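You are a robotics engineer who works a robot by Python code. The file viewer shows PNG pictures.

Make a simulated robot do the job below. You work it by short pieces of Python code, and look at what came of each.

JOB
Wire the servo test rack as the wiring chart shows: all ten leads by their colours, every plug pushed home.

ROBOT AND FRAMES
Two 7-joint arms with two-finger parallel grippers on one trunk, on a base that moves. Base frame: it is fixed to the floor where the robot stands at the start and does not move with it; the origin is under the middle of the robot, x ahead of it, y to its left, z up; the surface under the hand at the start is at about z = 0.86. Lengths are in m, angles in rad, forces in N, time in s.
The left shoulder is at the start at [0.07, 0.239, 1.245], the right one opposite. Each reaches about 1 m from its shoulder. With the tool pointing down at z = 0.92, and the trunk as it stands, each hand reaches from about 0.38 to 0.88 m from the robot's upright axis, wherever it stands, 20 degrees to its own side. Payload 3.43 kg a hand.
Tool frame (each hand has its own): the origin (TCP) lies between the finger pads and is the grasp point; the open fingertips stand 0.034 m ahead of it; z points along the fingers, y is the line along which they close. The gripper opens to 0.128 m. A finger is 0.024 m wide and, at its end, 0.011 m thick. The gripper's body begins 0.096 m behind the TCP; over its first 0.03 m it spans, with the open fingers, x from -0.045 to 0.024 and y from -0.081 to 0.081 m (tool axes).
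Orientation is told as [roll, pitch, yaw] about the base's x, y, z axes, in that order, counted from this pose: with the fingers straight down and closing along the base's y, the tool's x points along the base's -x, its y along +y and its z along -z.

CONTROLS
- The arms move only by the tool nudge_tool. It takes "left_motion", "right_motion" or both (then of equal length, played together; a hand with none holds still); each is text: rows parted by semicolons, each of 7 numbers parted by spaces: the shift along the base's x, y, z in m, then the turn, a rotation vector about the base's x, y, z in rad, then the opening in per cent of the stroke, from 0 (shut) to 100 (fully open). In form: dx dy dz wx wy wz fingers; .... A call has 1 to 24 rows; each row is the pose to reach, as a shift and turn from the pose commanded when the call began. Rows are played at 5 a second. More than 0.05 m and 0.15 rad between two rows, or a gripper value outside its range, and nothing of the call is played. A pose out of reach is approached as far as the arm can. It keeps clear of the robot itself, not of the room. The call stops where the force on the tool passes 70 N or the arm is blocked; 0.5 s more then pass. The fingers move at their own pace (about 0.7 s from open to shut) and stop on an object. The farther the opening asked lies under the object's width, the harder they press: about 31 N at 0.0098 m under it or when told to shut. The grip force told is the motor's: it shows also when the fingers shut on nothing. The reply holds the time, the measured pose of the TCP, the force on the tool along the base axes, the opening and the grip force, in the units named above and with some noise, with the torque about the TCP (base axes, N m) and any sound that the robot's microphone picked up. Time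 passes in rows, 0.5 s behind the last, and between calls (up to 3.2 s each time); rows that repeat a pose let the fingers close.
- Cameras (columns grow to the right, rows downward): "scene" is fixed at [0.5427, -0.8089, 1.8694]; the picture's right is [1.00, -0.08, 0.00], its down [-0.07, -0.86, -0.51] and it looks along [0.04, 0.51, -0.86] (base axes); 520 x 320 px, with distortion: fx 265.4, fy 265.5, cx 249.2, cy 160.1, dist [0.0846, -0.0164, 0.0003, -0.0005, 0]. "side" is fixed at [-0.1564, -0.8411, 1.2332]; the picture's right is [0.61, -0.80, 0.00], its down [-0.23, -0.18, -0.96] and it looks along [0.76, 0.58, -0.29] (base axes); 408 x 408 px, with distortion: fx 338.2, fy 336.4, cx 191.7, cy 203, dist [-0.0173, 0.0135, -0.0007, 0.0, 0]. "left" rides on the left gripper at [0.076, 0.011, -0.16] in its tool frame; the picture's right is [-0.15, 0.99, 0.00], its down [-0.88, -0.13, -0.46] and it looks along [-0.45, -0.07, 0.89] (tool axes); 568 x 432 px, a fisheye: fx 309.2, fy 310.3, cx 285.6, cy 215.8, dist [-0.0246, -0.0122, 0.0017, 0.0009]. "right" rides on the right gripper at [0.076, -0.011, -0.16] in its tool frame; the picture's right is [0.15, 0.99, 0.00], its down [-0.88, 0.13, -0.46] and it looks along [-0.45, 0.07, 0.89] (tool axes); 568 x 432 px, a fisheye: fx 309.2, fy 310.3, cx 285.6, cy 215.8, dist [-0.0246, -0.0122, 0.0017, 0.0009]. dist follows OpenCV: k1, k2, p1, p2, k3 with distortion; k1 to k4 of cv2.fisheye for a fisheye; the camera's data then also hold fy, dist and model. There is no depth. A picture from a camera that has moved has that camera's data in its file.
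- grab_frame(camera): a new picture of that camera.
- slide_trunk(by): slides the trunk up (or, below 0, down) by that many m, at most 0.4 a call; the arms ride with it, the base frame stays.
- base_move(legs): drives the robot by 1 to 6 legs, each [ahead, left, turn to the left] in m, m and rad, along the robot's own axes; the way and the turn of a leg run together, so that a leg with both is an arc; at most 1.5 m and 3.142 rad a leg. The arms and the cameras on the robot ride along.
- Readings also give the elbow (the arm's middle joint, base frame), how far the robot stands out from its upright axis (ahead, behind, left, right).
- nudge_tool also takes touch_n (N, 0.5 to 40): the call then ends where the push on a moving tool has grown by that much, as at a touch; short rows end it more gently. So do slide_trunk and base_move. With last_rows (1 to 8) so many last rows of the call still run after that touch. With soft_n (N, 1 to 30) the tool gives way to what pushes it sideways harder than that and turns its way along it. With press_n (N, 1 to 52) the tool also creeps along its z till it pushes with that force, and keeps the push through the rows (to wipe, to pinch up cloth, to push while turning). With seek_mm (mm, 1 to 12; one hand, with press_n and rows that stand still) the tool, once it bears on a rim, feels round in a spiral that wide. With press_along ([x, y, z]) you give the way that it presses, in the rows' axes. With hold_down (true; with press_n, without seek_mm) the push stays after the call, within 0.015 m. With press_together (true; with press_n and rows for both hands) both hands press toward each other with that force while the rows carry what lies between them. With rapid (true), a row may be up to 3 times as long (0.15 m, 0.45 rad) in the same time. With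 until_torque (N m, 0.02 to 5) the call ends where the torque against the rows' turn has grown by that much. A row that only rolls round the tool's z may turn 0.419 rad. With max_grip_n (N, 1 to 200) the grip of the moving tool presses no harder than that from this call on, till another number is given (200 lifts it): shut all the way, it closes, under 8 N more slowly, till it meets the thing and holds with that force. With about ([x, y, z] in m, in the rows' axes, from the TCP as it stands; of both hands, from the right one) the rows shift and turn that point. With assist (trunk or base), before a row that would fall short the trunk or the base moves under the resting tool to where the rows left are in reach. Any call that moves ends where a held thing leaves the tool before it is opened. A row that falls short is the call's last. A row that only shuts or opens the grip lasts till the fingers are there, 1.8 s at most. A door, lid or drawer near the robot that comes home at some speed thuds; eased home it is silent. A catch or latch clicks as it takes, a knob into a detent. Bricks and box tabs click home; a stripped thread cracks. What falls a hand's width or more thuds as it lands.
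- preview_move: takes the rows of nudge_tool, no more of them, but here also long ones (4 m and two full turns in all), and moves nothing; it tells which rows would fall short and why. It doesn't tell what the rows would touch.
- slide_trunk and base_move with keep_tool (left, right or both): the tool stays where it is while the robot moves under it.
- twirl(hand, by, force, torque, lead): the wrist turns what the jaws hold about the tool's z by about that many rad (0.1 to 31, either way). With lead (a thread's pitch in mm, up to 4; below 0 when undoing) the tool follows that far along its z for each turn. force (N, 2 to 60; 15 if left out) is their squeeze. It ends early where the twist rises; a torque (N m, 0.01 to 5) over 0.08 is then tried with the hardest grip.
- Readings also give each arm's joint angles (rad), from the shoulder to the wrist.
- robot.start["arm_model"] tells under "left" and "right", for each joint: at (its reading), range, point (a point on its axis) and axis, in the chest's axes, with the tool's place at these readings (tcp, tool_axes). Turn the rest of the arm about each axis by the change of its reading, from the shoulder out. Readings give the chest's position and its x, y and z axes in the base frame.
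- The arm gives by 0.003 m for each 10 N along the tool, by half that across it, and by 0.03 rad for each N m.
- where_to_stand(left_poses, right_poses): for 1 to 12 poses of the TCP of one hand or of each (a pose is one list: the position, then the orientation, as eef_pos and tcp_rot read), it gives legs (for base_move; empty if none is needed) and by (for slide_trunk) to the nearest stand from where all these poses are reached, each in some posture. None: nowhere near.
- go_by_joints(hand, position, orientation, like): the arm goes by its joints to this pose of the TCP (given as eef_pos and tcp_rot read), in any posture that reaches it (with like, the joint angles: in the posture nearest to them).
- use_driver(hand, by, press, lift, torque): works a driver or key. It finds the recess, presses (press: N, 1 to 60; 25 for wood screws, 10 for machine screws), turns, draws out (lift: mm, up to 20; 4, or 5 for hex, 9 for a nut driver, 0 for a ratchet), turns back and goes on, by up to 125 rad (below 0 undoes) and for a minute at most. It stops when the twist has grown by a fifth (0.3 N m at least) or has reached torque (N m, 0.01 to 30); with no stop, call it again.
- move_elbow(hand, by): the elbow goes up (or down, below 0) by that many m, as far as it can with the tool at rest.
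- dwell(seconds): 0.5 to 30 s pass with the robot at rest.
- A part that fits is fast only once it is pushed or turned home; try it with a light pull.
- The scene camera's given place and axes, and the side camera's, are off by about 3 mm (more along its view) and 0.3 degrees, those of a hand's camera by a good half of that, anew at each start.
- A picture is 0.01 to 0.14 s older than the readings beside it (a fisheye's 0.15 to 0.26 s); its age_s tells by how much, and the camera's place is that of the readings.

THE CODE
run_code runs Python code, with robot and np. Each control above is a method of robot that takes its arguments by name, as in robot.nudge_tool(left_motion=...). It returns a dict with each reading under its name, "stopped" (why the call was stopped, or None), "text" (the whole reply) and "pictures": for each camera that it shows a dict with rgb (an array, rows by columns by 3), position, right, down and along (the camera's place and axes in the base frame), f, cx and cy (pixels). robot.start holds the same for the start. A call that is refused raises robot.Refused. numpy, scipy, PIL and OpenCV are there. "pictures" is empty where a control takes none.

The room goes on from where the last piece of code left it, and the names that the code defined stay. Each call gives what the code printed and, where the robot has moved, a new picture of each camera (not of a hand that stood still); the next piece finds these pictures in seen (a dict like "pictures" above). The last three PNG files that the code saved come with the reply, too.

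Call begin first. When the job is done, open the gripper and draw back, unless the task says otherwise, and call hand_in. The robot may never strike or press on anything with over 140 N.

Request:
begin()

```text
The code runs in /workdir/runs/start0.
t: 0.0
left_eef_pos: [0.5201, -0.0407, 1.1713]
left_tcp_rot: [-0.001, 0.0, 0.001]
left_wrist_force: [-0.8, -0.3, 0.4]
left_wrist_torque: [0.0, -0.02, 0.03]
left_gripper_width: 0.1278
left_grasp_force: 0.0
left_joint angles: [1.904, 0.209, -1.545, 1.728, -1.236, 1.613, -1.611]
left_elbow: [0.4732, 0.2956, 1.3846]
right_eef_pos: [0.3569, -0.3814, 1.2059]
right_tcp_rot: [0.002, 0.001, -0.002]
right_wrist_force: [-0.5, 0.1, 0.0]
right_wrist_torque: [0.01, 0.01, 0.02]
right_gripper_width: 0.1279
right_grasp_force: 0.1
right_joint angles: [-0.021, 2.063, 0.391, 2.327, -0.974, 1.475, -2.311]
right_elbow: [0.1042, -0.6099, 1.4573]
trunk travel left (down, up): [-0.725, 0.215]
robot x, y, heading: [-0.0012, -0.0005, -0.002]
stands out: [0.579, 0.299, 0.351, 0.7]
chest position: [0.0037, -0.0019, 1.2442]
chest axes: [[1.0, 0.0, -0.0032], [0.0, 1.0, 0.0017], [0.0032, -0.0017, 1.0]]
at 0 s; pictures: scene, right, left, side
```

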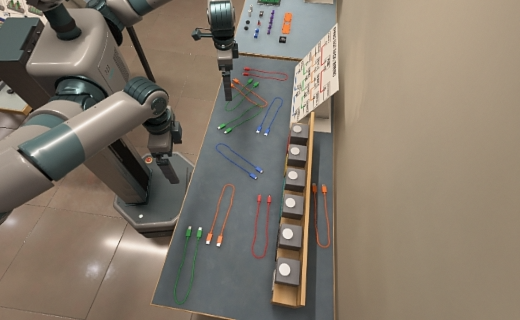

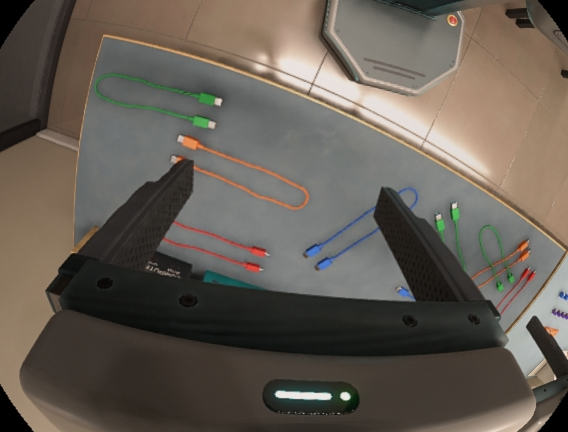

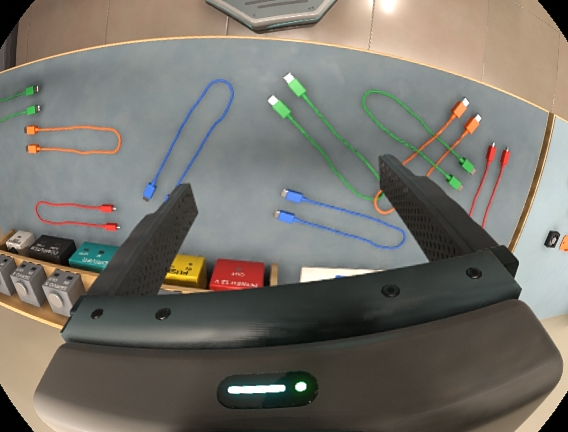

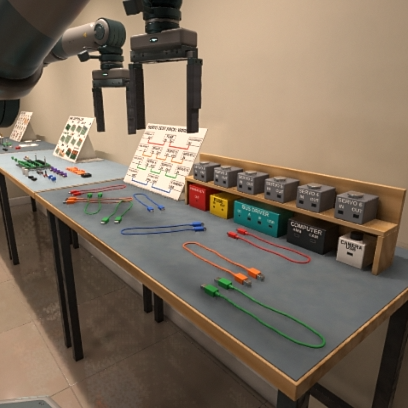

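```python
import numpy as np, cv2, os
from PIL import Image
print(robot.start.keys())
for k,v in robot.start.items():
    if k not in('pictures','text'): print(k,v)
for k,p in robot.start['pictures'].items():
    print(k,{a:b for a,b in p.items() if a!='rgb'})
def save(p,name,scale=3,box=None):
    im=p['rgb'] if isinstance(p,dict) else p
    if box: im=im[box[1]:box[3],box[0]:box[2]]
    im=cv2.resize(im,None,fx=scale,fy=scale,interpolation=cv2.INTER_CUBIC)
    Image.fromarray(im).save(name)
P=robot.start['pictures']
save(P['scene'],'a.png',4,(130,0,400,320))
save(P['side'],'b.png',4,(50,110,408,400))
save(P['left'],'c.png',2.5)
print(os.getcwd())
```

```text
dict_keys(['stopped', 'text', 't', 'left_eef_pos', 'left_tcp_rot', 'left_wrist_force', 'left_wrist_torque', 'left_gripper_width', 'left_grasp_force', 'left_joint angles', 'left_elbow', 'right_eef_pos', 'right_tcp_rot', 'right_wrist_force', 'right_wrist_torque', 'right_gripper_width', 'right_grasp_force', 'right_joint angles', 'right_elbow', 'trunk travel left (down, up)', 'robot x, y, heading', 'stands out', 'chest position', 'chest axes', 'pictures', 'arm_model'])
stopped None
t 0.0
left_eef_pos [0.5201, -0.0407, 1.1713]
left_tcp_rot [-0.001, 0.0, 0.001]
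left_wrist_force [-0.8, -0.3, 0.4]
left_wrist_torque [0.0, -0.02, 0.03]
left_gripper_width 0.1278
left_grasp_force 0.0
left_joint angles [1.904, 0.209, -1.545, 1.728, -1.236, 1.613, -1.611]
left_elbow [0.4732, 0.2956, 1.3846]
right_eef_pos [0.3569, -0.3814, 1.2059]
right_tcp_rot [0.002, 0.001, -0.002]
right_wrist_force [-0.5, 0.1, 0.0]
right_wrist_torque [0.01, 0.01, 0.02]
right_gripper_width 0.1279
right_grasp_force 0.1
right_joint angles [-0.021, 2.063, 0.391, 2.327, -0.974, 1.475, -2.311]
right_elbow [0.1042, -0.6099, 1.4573]
trunk travel left (down, up) [-0.725, 0.215]
robot x, y, heading [-0.0012, -0.0005, -0.002]
stands out [0.579, 0.299, 0.351, 0.7]
chest position [0.0037, -0.0019, 1.2442]
chest axes [[1.0, 0.0, -0.0032], [0.0, 1.0, 0.0017], [0.0032, -0.0017, 1.0]]
arm_model {'left': {'at': [1.90363, 0.20961, -1.54392, 1.72753, -1.23639, 1.61234, -1.61111], 'range': [[-1.15192, 2.96706], [-0.40143, 2.56563], [-2.56563, 2.56563], [0.03491, 2.51327], [-2.86234, 2.86234], [-2.00713, 2.00713], [-3.00197, 3.00197]], 'point': [[0.066, 0.1653, 0.0003], [0.066, 0.2415, 0.0002], [0.1847, 0.2683, 0.0416], [0.4677, 0.2989, 0.1413], [0.5029, 0.1932, 0.157], [0.5123, -0.0353, 0.1671], [0.5126, -0.0355, 0.1121]], 'axis': [[0.0, -1.0, 0.0017], [-0.3298, 0.0016, 0.9441], [-0.9234, -0.2086, -0.3222], [0.3349, -0.0279, -0.9418], [-0.041, 0.9982, -0.0442], [0.9991, 0.0413, 0.0056], [-0.0057, 0.0025, 1.0]], 'slides': [False, False, False, False, False, False, False], 'tcp': [0.5136, -0.0359, -0.0689], 'tool_axes': [[-1.0, -0.0011, -0.0057], [-0.0011, 1.0, -0.0025], [0.0057, -0.0025, -1.0]]}, 'right': {'at': [-0.02059, 2.06298, 0.39113, 2.32652, -0.97372, 1.47533, -2.31047], 'range': [[-1.15192, 2.96706], [-0.40143, 2.56563], [-2.56563, 2.56563], [0.03491, 2.51327], [-2.86234, 2.86234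], [-2.00713, 2.00713], [-3.00197, 3.00197]], 'point': [[0.066, -0.1612, 0.0008], [0.066, -0.2374, 0.001], [0.0671, -0.3505, 0.0619], [0.0999, -0.6087, 0.2145], [0.1933, -0.5464, 0.2229], [0.3469, -0.378, 0.2017], [0.3472, -0.3781, 0.1467]], 'axis': [[0.0, -1.0, 0.0017], [-0.9998, 0.0, 0.0175], [0.0082, -0.8805, 0.474], [-0.367, 0.4383, 0.8205], [0.6714, 0.7353, -0.0925], [-0.7388, 0.6739, -0.0052], [0.0057, -0.0015, -1.0]], 'slides': [False, False, False, False, False, False, False], 'tcp': [0.3483, -0.3784, -0.0343], 'tool_axes': [[-1.0, -0.0001, -0.0057], [-0.0001, 1.0, -0.0015], [0.0057, -0.0015, -1.0]]}}
scene {'position': array([ 0.5427, -0.8089,  1.8694]), 'right': array([ 0.9971, -0.0767,  0.    ]), 'down': array([-0.0659, -0.8569, -0.5112]), 'along': array([ 0.0392,  0.5097, -0.8594]), 'f': 265.4, 'cx': 249.2, 'cy': 160.1, 'fy': 265.5, 'dist': array([ 0.0846, -0.0164,  0.0003, -0.0005,  0.    ]), 'model': 'radial', 'age_s': 0.039}
right {'position': array([ 0.2804, -0.3939,  1.3664]), 'right': array([-0.1469,  0.9891,  0.0027]), 'down': array([0.8806, 0.1296, 0.4557]), 'along': array([ 0.4504,  0.0694, -0.8901]), 'f': 309.2, 'cx': 285.6, 'cy': 215.8, 'fy': 310.3, 'dist': array([-0.0246, -0.0122,  0.0017,  0.0009]), 'model': 'fisheye', 'age_s': 0.243}
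left {'position': array([ 0.444 , -0.028 ,  1.3315]), 'right': array([1.460e-01, 9.893e-01, 5.000e-04]), 'down': array([ 0.8809, -0.1302,  0.4552]), 'along': array([ 0.4504, -0.066 , -0.8904]), 'f': 309.2, 'cx': 285.6, 'cy': 215.8, 'fy': 310.3, 'dist': array([-0.0246, -0.0122,  0.0017,  0.0009]), 'model': 'fisheye', 'age_s': 0.241}
side {'position': array([-0.1564, -0.8411,  1.2332]), 'right': array([ 0.6066, -0.795 ,  0.    ]), 'down': array([-0.2338, -0.1784, -0.9558]), 'along': array([ 0.7599,  0.5798, -0.2941]), 'f': 338.2, 'cx': 191.7, 'cy': 203.0, 'fy': 336.4, 'dist': array([-0.0173,  0.0135, -0.0007,  0.    ,  0.    ]), 'model': 'radial', 'age_s': 0.042}
/workdir/runs/start0
at 0 s; pictures: a.png, b.png, c.png
```

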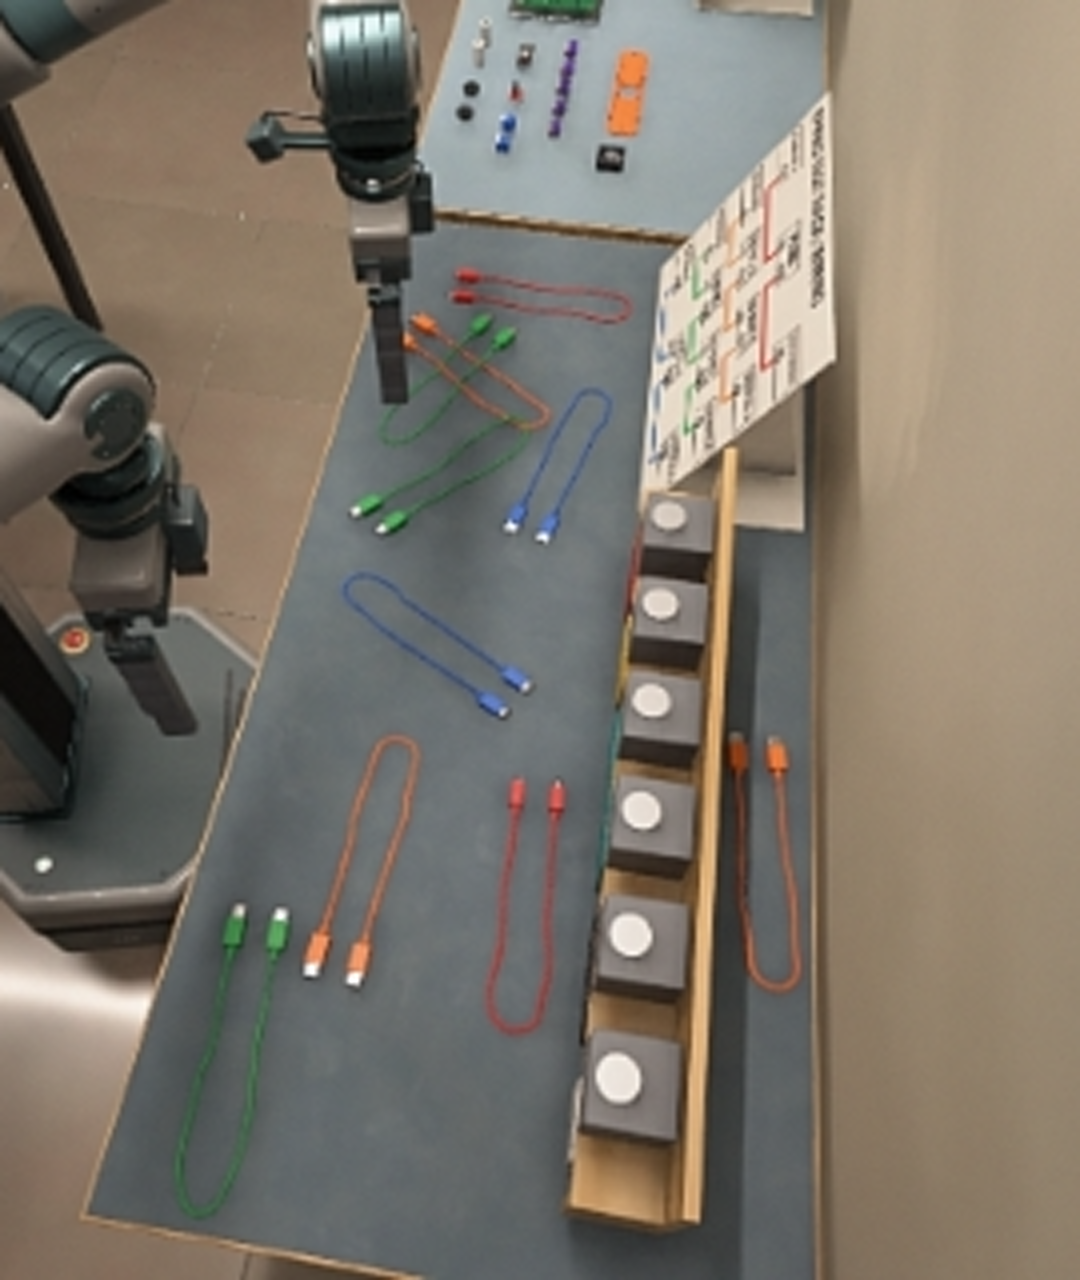

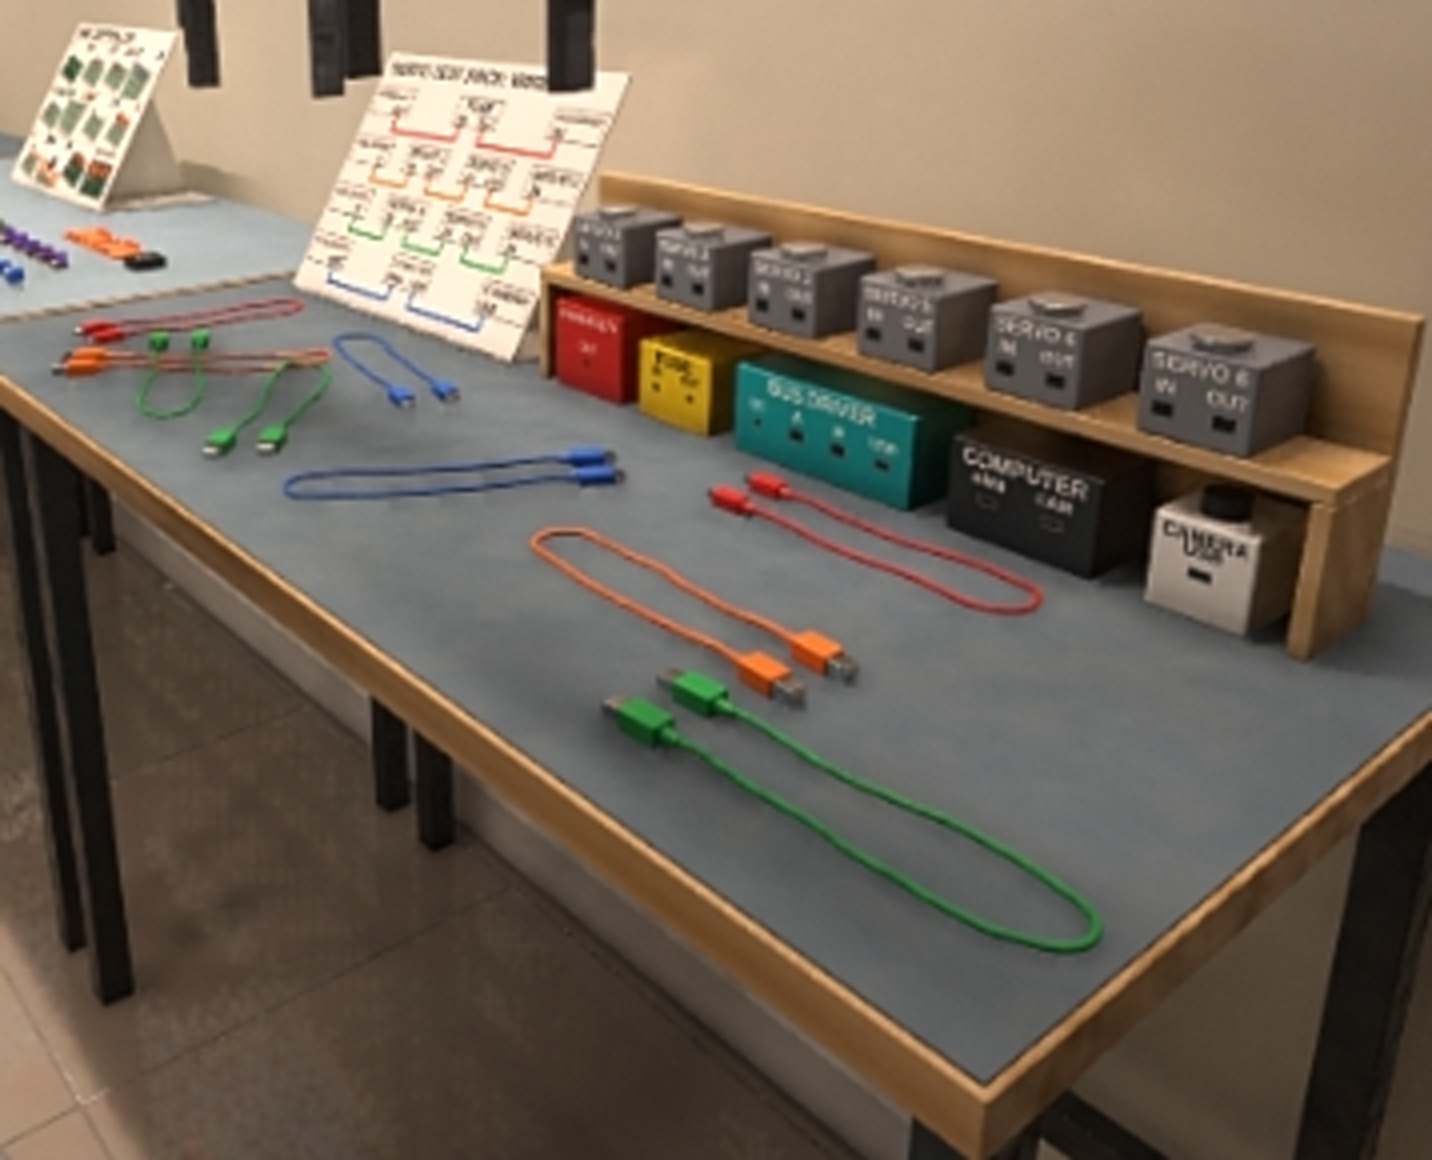

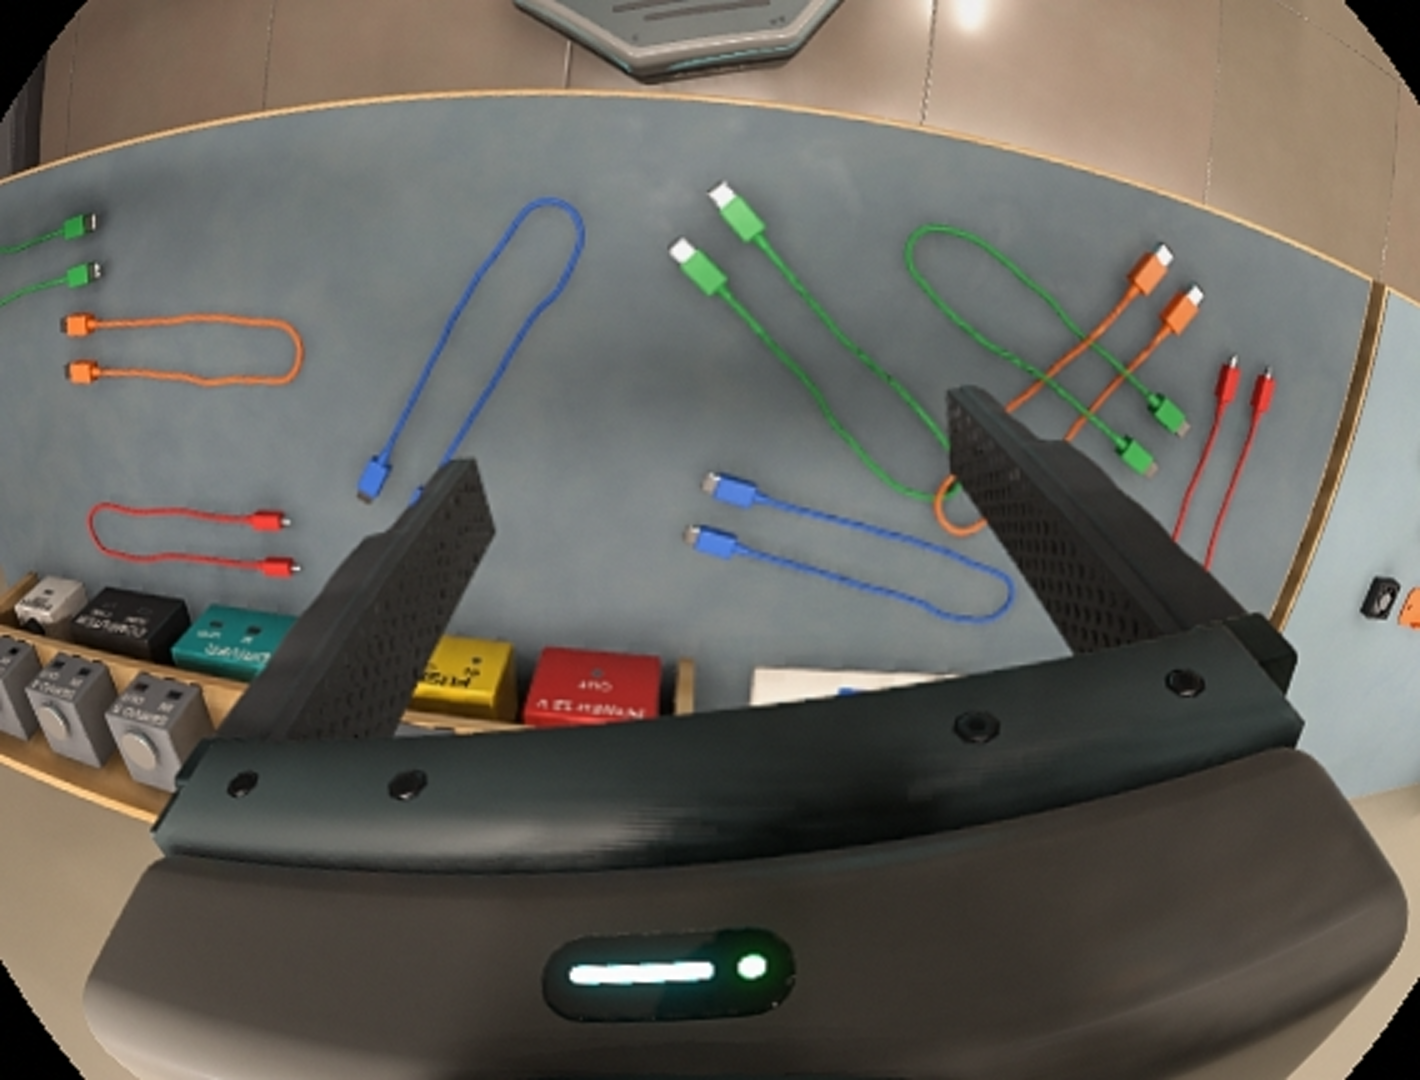

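```python
import time
from scipy.spatial.transform import Rotation as Rot
R0=np.diag([-1.,1,-1])
def rpy2R(r): return Rot.from_euler('xyz',r).as_matrix()@R0
def R2rpy(R): return Rot.from_matrix(R@R0).as_euler('xyz')
def Rz(a): return Rot.from_rotvec([0,0,a]).as_matrix()
def Ry(a): return Rot.from_rotvec([0,a,0]).as_matrix()
def Rx(a): return Rot.from_rotvec([a,0,0]).as_matrix()
def camR(p): return np.stack([p['right'],p['down'],p['along']],1)
def Kof(p): return np.array([[p['f'],0,p['cx']],[0,p.get('fy',p['f']),p['cy']],[0,0,1.]])
def ray(p,uv):
    uv=np.array(uv,float).reshape(-1,1,2)
    if p['model']=='fisheye':
        x=(uv[:,0,0]-p['cx'])/p['f']; y=(uv[:,0,1]-p['cy'])/p['fy']
        td=np.hypot(x,y); th=td.copy(); k=p['dist']
        for i in range(20):
            th=td/(1+k[0]*th**2+k[1]*th**4+k[2]*th**6+k[3]*th**8)
        s=np.sin(th)/np.maximum(td,1e-9)
        d=np.stack([x*s,y*s,np.cos(th)],1)
    else:
        n=cv2.undistortPoints(uv,Kof(p),np.array(p['dist'])).reshape(-1,2)
        d=np.c_[n,np.ones(len(n))]
    d=d@camR(p).T
    return d/np.linalg.norm(d,axis=1,keepdims=True)
def proj(p,X):
    X=np.array(X,float).reshape(-1,3)
    c=(X-p['position'])@camR(p)
    if p['model']=='fisheye':
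        r=np.hypot(c[:,0],c[:,1]); th=np.arctan2(r,c[:,2]); k=p['dist']
        td=th*(1+k[0]*th**2+k[1]*th**4+k[2]*th**6+k[3]*th**8)
        s=td/np.maximum(r,1e-12)
        return np.stack([p['cx']+p['f']*c[:,0]*s,p['cy']+p['fy']*c[:,1]*s],1)
    uv,_=cv2.projectPoints(c.reshape(-1,1,3),np.zeros(3),np.zeros(3),Kof(p),np.array(p['dist']))
    return uv.reshape(-1,2)
def onz(p,uv,z):
    d=ray(p,uv); t=(z-p['position'][2])/d[:,2]
    return p['position']+d*t[:,None]
def onplane(p,uv,X0,n):
    d=ray(p,uv); t=((np.array(X0)-p['position'])@n)/(d@n)
    return p['position']+d*t[:,None]
def tri(obs):
    A=np.zeros((3,3));b=np.zeros(3);L=[]
    for p,uv in obs:
        d=ray(p,uv)[0];M=np.eye(3)-np.outer(d,d);A+=M;b+=M@p['position'];L.append((M,p['position']))
    X=np.linalg.solve(A,b)
    return X,[float(np.linalg.norm(M@(X-c))) for M,c in L]
np.set_printoptions(precision=4,suppress=True,linewidth=160)
def warp(p,O,U,V,w,h):
    # pixel (i,j) -> O+i*U+j*V
    jj,ii=np.mgrid[0:h,0:w]
    X=np.array(O)+ii.reshape(-1,1)*np.array(U)+jj.reshape(-1,1)*np.array(V)
    uv=proj(p,X).astype(np.float32).reshape(h,w,2)
    return cv2.remap(p['rgb'],uv[...,0],uv[...,1],cv2.INTER_CUBIC)
def topview(p,x0=0.25,x1=1.0,y0=-0.8,y1=0.6,z=0.863,res=0.001,grid=0.1):
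    # up = +x, left = +y
    w=int((y1-y0)/res);h=int((x1-x0)/res)
    im=warp(p,[x1,y1,z],[0,-res,0],[-res,0,0],w,h).copy()
    if grid:
        for y in np.arange(np.ceil(y0/grid)*grid,y1,grid):
            i=int(round((y1-y)/res)); cv2.line(im,(i,0),(i,12),(255,255,0),1); cv2.putText(im,'%.2f'%y,(i-18,25),0,0.45,(255,255,0),1)
            for x in np.arange(np.ceil(x0/grid)*grid,x1,grid):
                j=int(round((x1-x)/res)); cv2.circle(im,(i,j),1,(255,255,0),-1)
        for x in np.arange(np.ceil(x0/grid)*grid,x1,grid):
            j=int(round((x1-x)/res)); cv2.line(im,(0,j),(12,j),(255,255,0),1); cv2.putText(im,'%.2f'%x,(14,j+4),0,0.45,(255,255,0),1)
    return im
def sv(im,name): Image.fromarray(im).save(name)
sv(topview(P['scene']),'a.png'); sv(topview(P['left']),'b.png'); sv(topview(P['right']),'c.png')
```

```text
at 0 s; pictures: a.png, b.png, c.png
```

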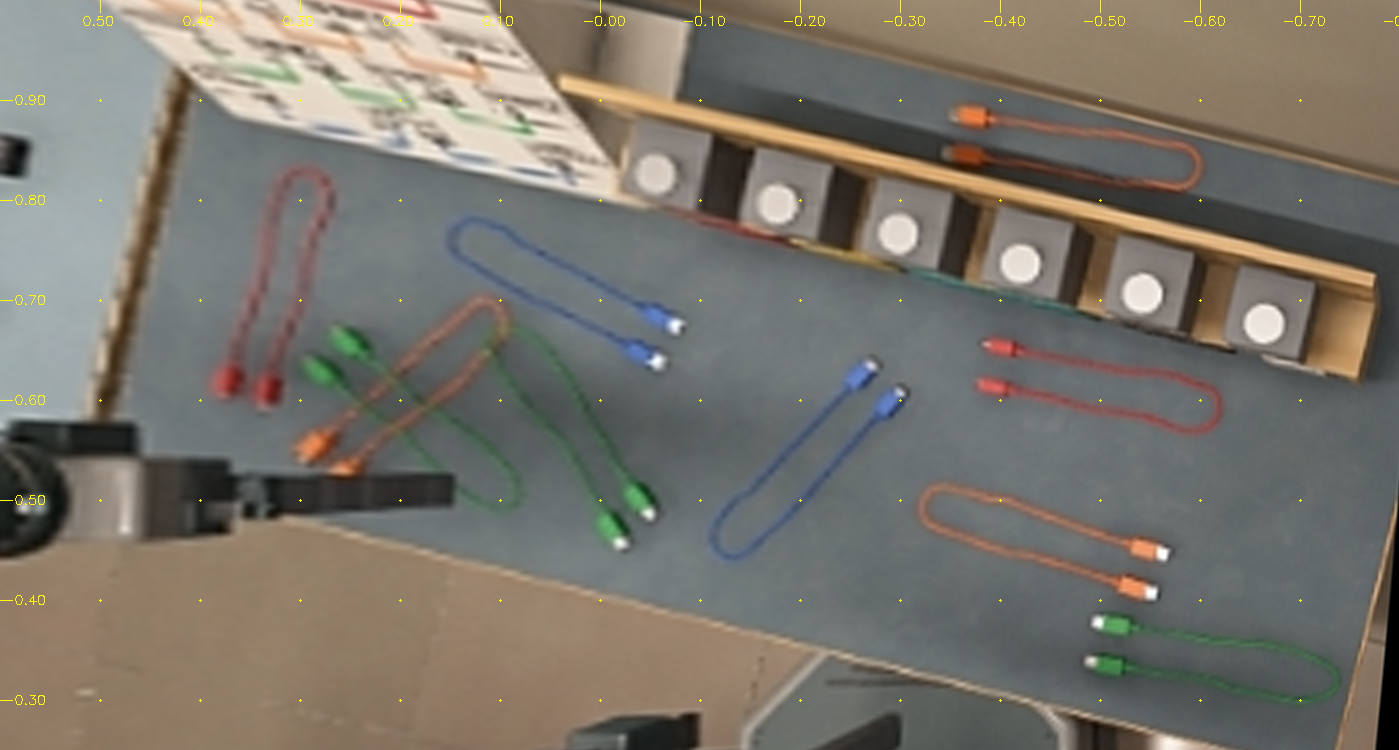

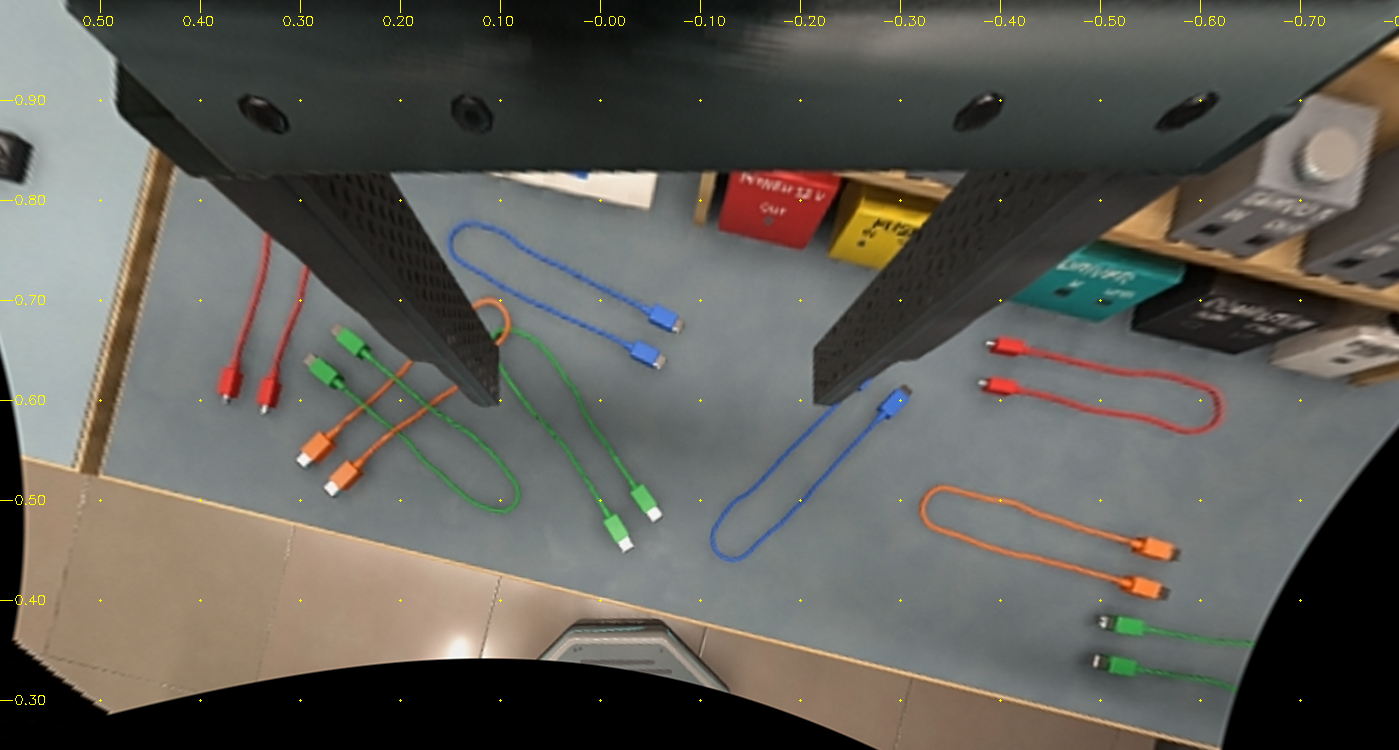

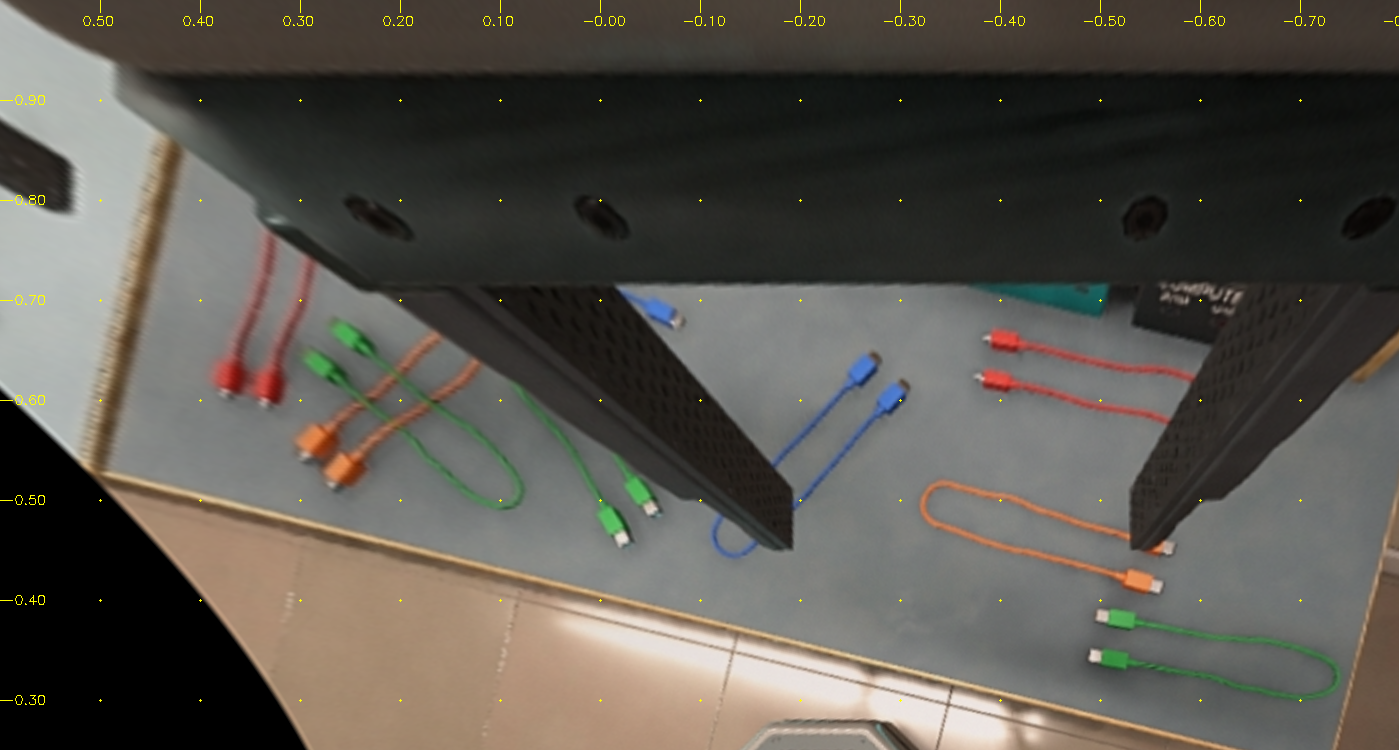

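```python
S=dict(robot.start)
GR={'left':100.,'right':100.}
def upd(r):
    for k,v in r.items():
        if k!='pictures': S[k]=v
    return r
def pose(h): return np.array(S[h+'_eef_pos']),rpy2R(S[h+'_tcp_rot'])
def fmt(rows): return '; '.join(' '.join('%.5f'%x for x in r) for r in rows)
def rows_to(h,p,R,g=None,step=0.035,astep=0.12,n=None,hold=0,frm=None):
    p0,R_=pose(h) if frm is None else frm
    d=np.array(p)-p0; w=Rot.from_matrix(R@R_.T).as_rotvec()
    N=max(1,int(np.ceil(np.linalg.norm(d)/step)),int(np.ceil(np.linalg.norm(w)/astep)))
    if n: N=max(N,n)
    g=GR[h] if g is None else g
    rows=[list(d*(i/N))+list(w*(i/N))+[g] for i in range(1,N+1)]
    return rows+[rows[-1]]*hold
def nudge(h,rows,**kw):
    r=upd(robot.nudge_tool(**{h+'_motion':fmt(rows)},**kw)); GR[h]=rows[-1][6]
    if r['stopped']: print('STOPPED:',r['stopped'])
    return r
def move(h,p,R=None,g=None,step=0.035,astep=0.12,n=None,hold=0,**kw):
    if R is None: R=pose(h)[1]
    for k in range(6):
        rows=rows_to(h,p,R,g,step,astep,n,hold)
        if len(rows)<=24: return nudge(h,rows,**kw)
        r=nudge(h,rows[:min(24,len(rows)-hold-1)],**kw); n=None
        if r['stopped']: return r
    return r
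def prev(h,poses):
    p0,R_=pose(h)
    rows=[list(np.array(p)-p0)+list(Rot.from_matrix(R@R_.T).as_rotvec())+[GR[h]] for p,R in poses]
    r=robot.preview_move(**{h+'_motion':fmt(rows)})
    return r['text'] if isinstance(r,dict) else r
def st(h):
    print(h,'pos',S[h+'_eef_pos'],'rot',S[h+'_tcp_rot'],'F',S[h+'_wrist_force'],'T',S[h+'_wrist_torque'],'w',S[h+'_gripper_width'],'gf',S[h+'_grasp_force'],'q',S[h+'_joint angles'],'elb',S[h+'_elbow'])
YAW=-0.243
def RT(pitch,yaw=0.,roll=0.): return Rz(YAW+yaw)@Ry(-pitch)@Rx(roll)@R0
R=RT(0.9)
cam=np.array([0.58,0.2,1.12])
p=cam-R@np.array([0.076,0.011,-0.16]); print(p)
print(prev('left',[(p,R)]))
```

```text
[0.7449 0.1478 1.0801]
every row is in reach
at 0 s; pictures: scene, side
```

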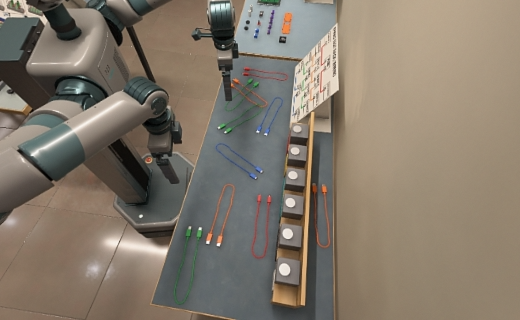

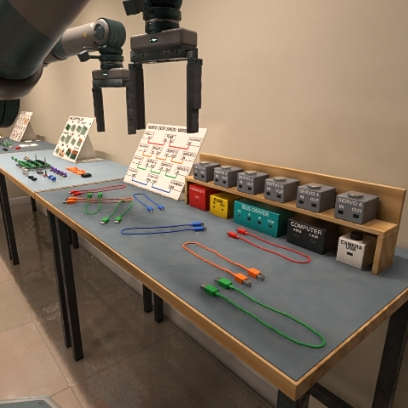

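```python
r=move('left',p+np.array([0,0.04,0.0]),R,hold=2); print(r['text'])
pl=robot.grab_frame(camera='left')
print(pl.keys())
pl=pl['pictures']['left']
Image.fromarray(cv2.resize(pl['rgb'][::-1,::-1],None,fx=2.5,fy=2.5,interpolation=cv2.INTER_CUBIC)).save('a.png')
```

```text
t: 3.8
left_eef_pos: [0.7447, 0.191, 1.0815]
left_tcp_rot: [0.0, -0.899, -0.24]
left_wrist_force: [-0.4, -0.4, 0.5]
left_mean force: [0.29, 0.05, 0.07]
left_wrist_torque: [0.01, 0.01, 0.0]
left_gripper_width: 0.1278
left_grasp_force: 0.0
left_joint angles: [1.641, 0.801, -1.719, 1.937, -2.384, 0.979, -1.944]
left_elbow: [0.3884, 0.526, 1.2666]
right_eef_pos: [0.3564, -0.3811, 1.2064]
right_tcp_rot: [0.004, 0.002, -0.002]
right_wrist_force: [0.5, 0.0, 0.2]
right_mean force: [0.08, 0.11, -0.05]
right_wrist_torque: [0.01, -0.04, -0.04]
right_gripper_width: 0.1279
right_grasp_force: 0.0
right_joint angles: [-0.026, 2.056, 0.386, 2.33, -0.984, 1.47, -2.309]
right_elbow: [0.1051, -0.6138, 1.4596]
left joints allow a turn about the tool's z of: [1.745, -6.109]
trunk travel left (down, up): [-0.725, 0.215]
robot x, y, heading: [-0.0012, -0.0005, -0.002]
stands out: [0.796, 0.299, 0.598, 0.7]
chest position: [0.004, -0.0004, 1.2489]
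chest axes: [[1.0, 0.0, -0.003], [0.0, 1.0, 0.0005], [0.003, -0.0005, 1.0]]
dict_keys(['stopped', 'text', 'taken', 'pictures'])
at 4 s; pictures: scene, left, side, a.png
```

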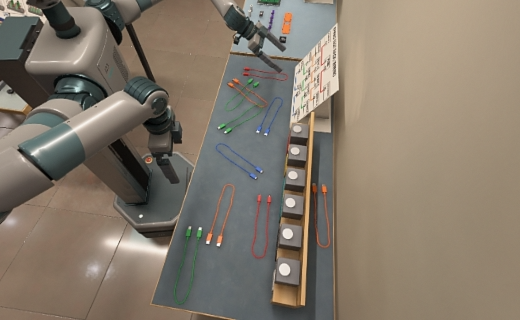

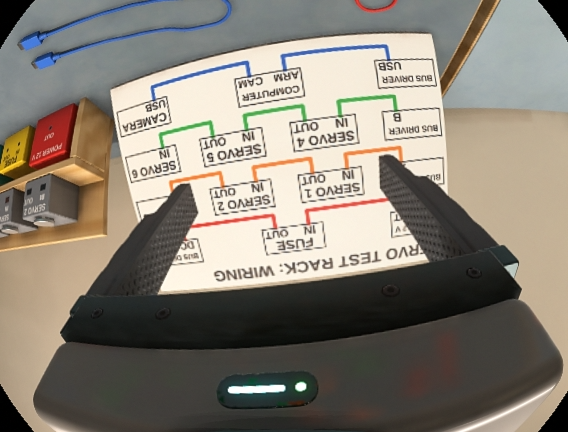

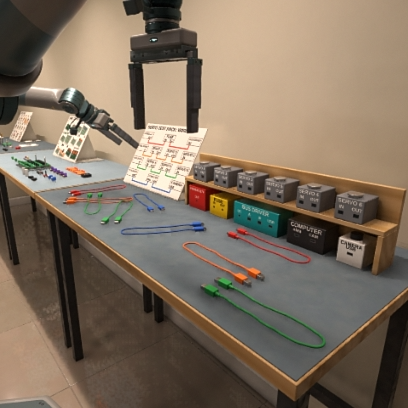

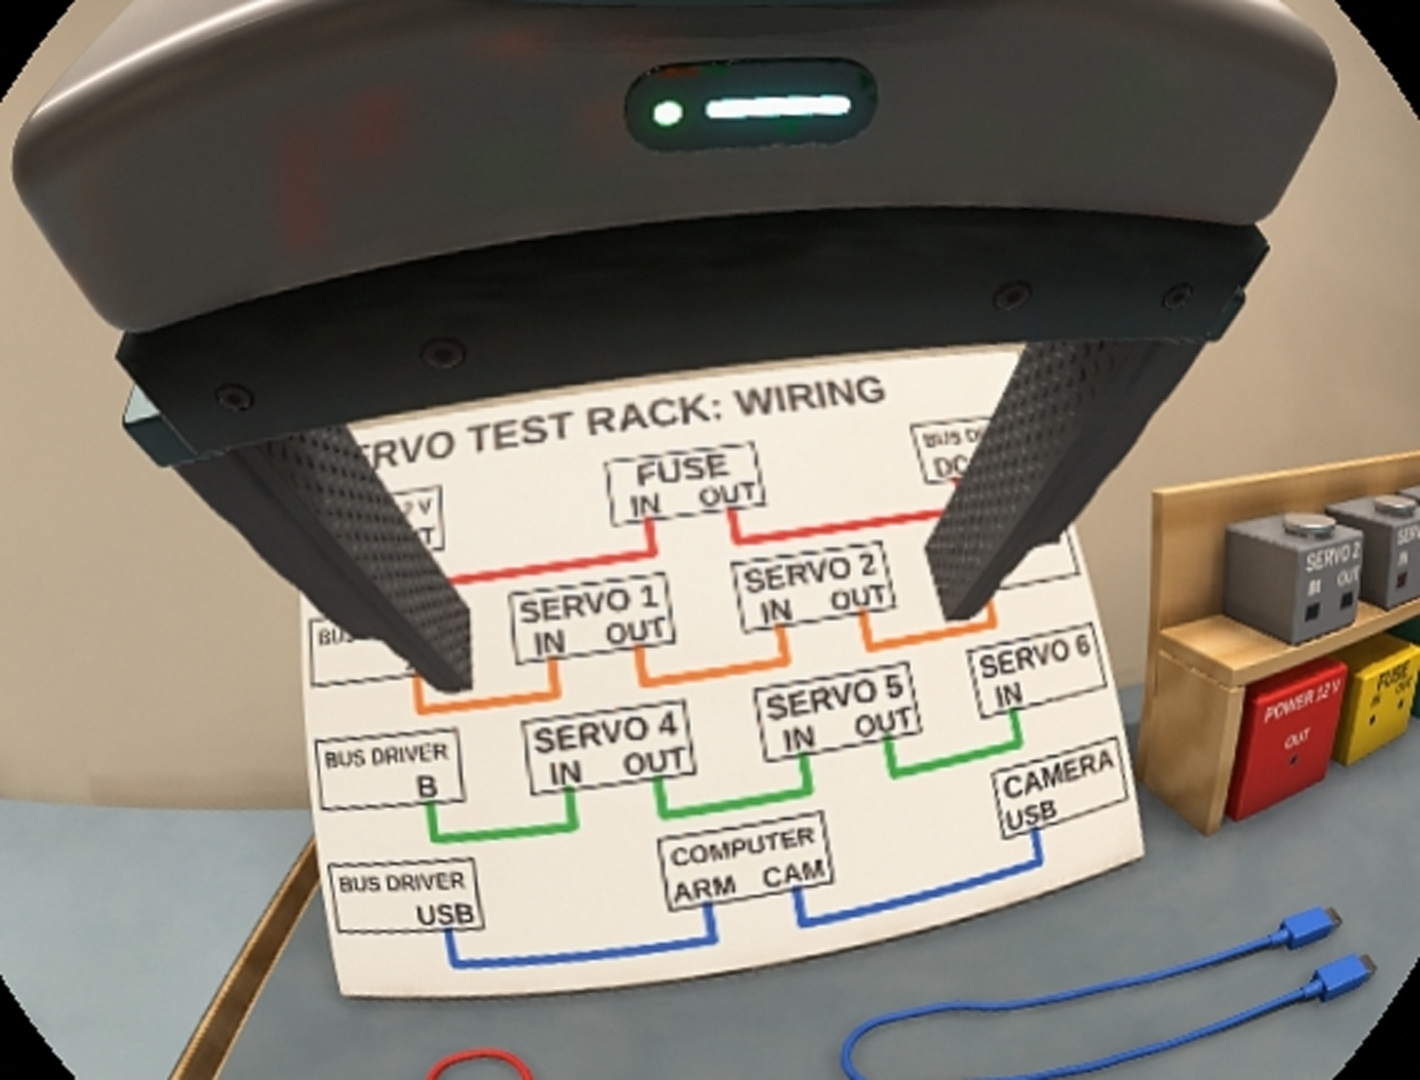

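```python
def grab(c):
    return robot.grab_frame(camera=c)['pictures'][c]
def up(p,name,s=2.5,box=None):
    im=p['rgb']
    if box: im=im[box[1]:box[3],box[0]:box[2]]
    Image.fromarray(cv2.resize(im[::-1,::-1],None,fx=s,fy=s,interpolation=cv2.INTER_CUBIC)).save(name)
p_,R_=pose('left')
r=move('left',p_,R_,g=0,hold=4)
pl=grab('left'); up(pl,'a.png'); CH=pl
print(pl['position'],pl['age_s']); st('left')
```

```text
[0.5796 0.2423 1.1225] 0.232
left pos [0.7448, 0.1903, 1.0816] rot [0.002, -0.899, -0.242] F [0.5, -0.1, 0.4] T [0.03, 0.0, 0.01] w 0.0 gf 22.9 q [1.642, 0.799, -1.717, 1.937, -2.382, 0.983, -1.946] elb [0.3893, 0.5254, 1.2663]
at 6 s; pictures: scene, left, side, a.png
```

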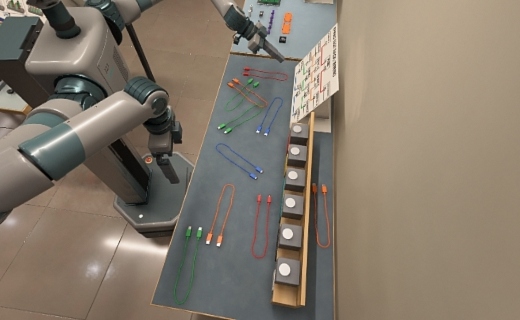

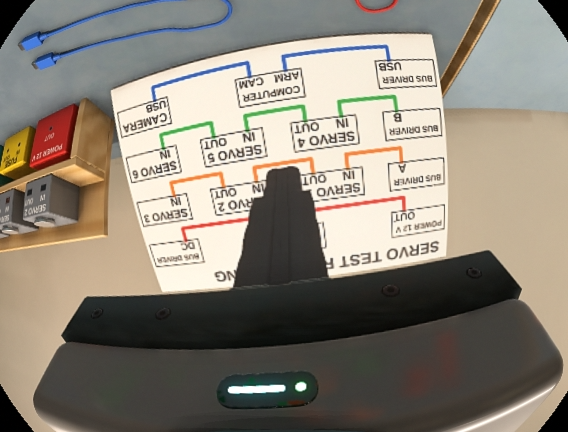

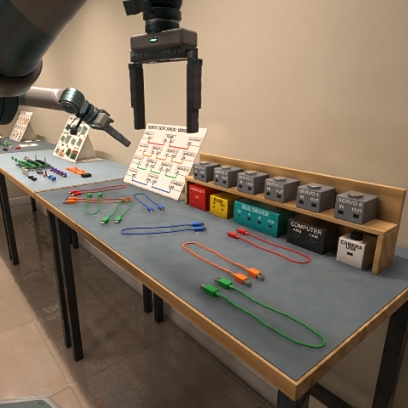

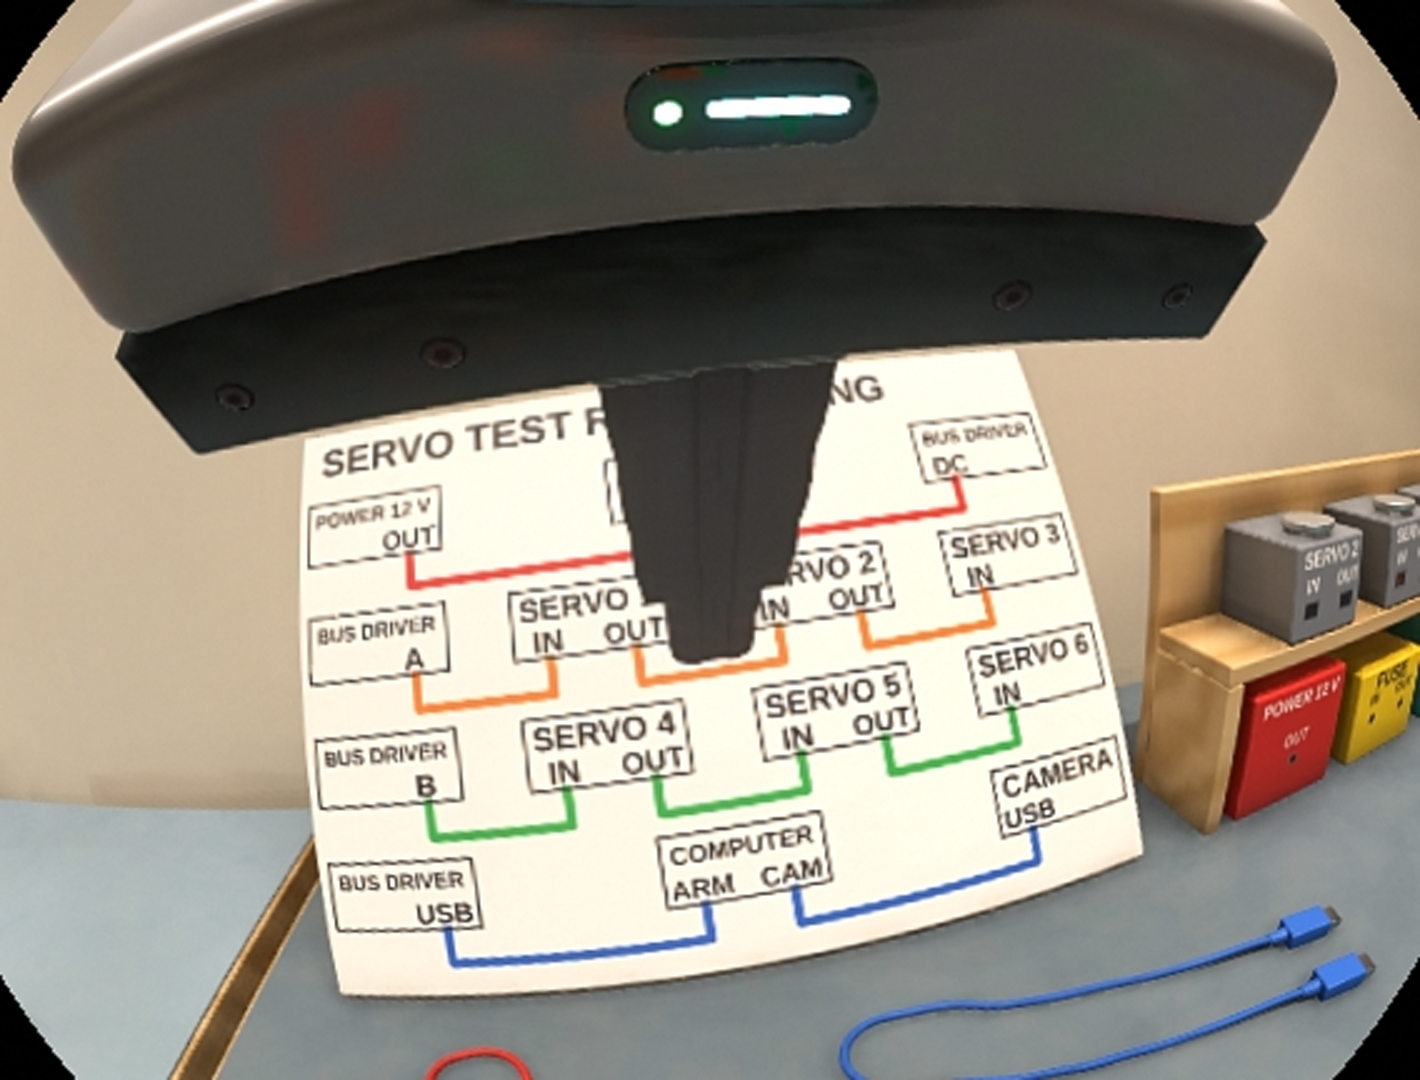

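```python
CHART=[('red','POWER.OUT','FUSE.IN'),('red','FUSE.OUT','BUS.DC'),('orange','BUS.A','S1.IN'),('orange','S1.OUT','S2.IN'),('orange','S2.OUT','S3.IN'),
('green','BUS.B','S4.IN'),('green','S4.OUT','S5.IN'),('green','S5.OUT','S6.IN'),('blue','BUS.USB','COMP.ARM'),('blue','COMP.CAM','CAM.USB')]
def W(u,v,z): return Rz(YAW)@np.array([u,v,z],float)
def T(X): return np.array(X)@Rz(YAW)
SV=[]
move('left',W(0.66,0.15,1.06),RT(0.9),g=100)
r=move('left',W(0.70,0.0,1.0),RT(0.9),hold=3); st('left')
pl=grab('left'); SV.append(('left',pl,pose('left'))); up(pl,'a.png')
```

```text
left pos [0.6784, -0.1692, 1.0002] rot [-0.006, -0.896, -0.243] F [0.1, 0.5, -0.3] T [0.02, 0.0, -0.01] w 0.1279 gf 0.0 q [1.473, 0.014, -1.726, 1.663, -2.597, 1.354, -1.546] elb [0.4936, 0.2128, 1.2048]
at 10 s; pictures: scene, left, side, a.png
```

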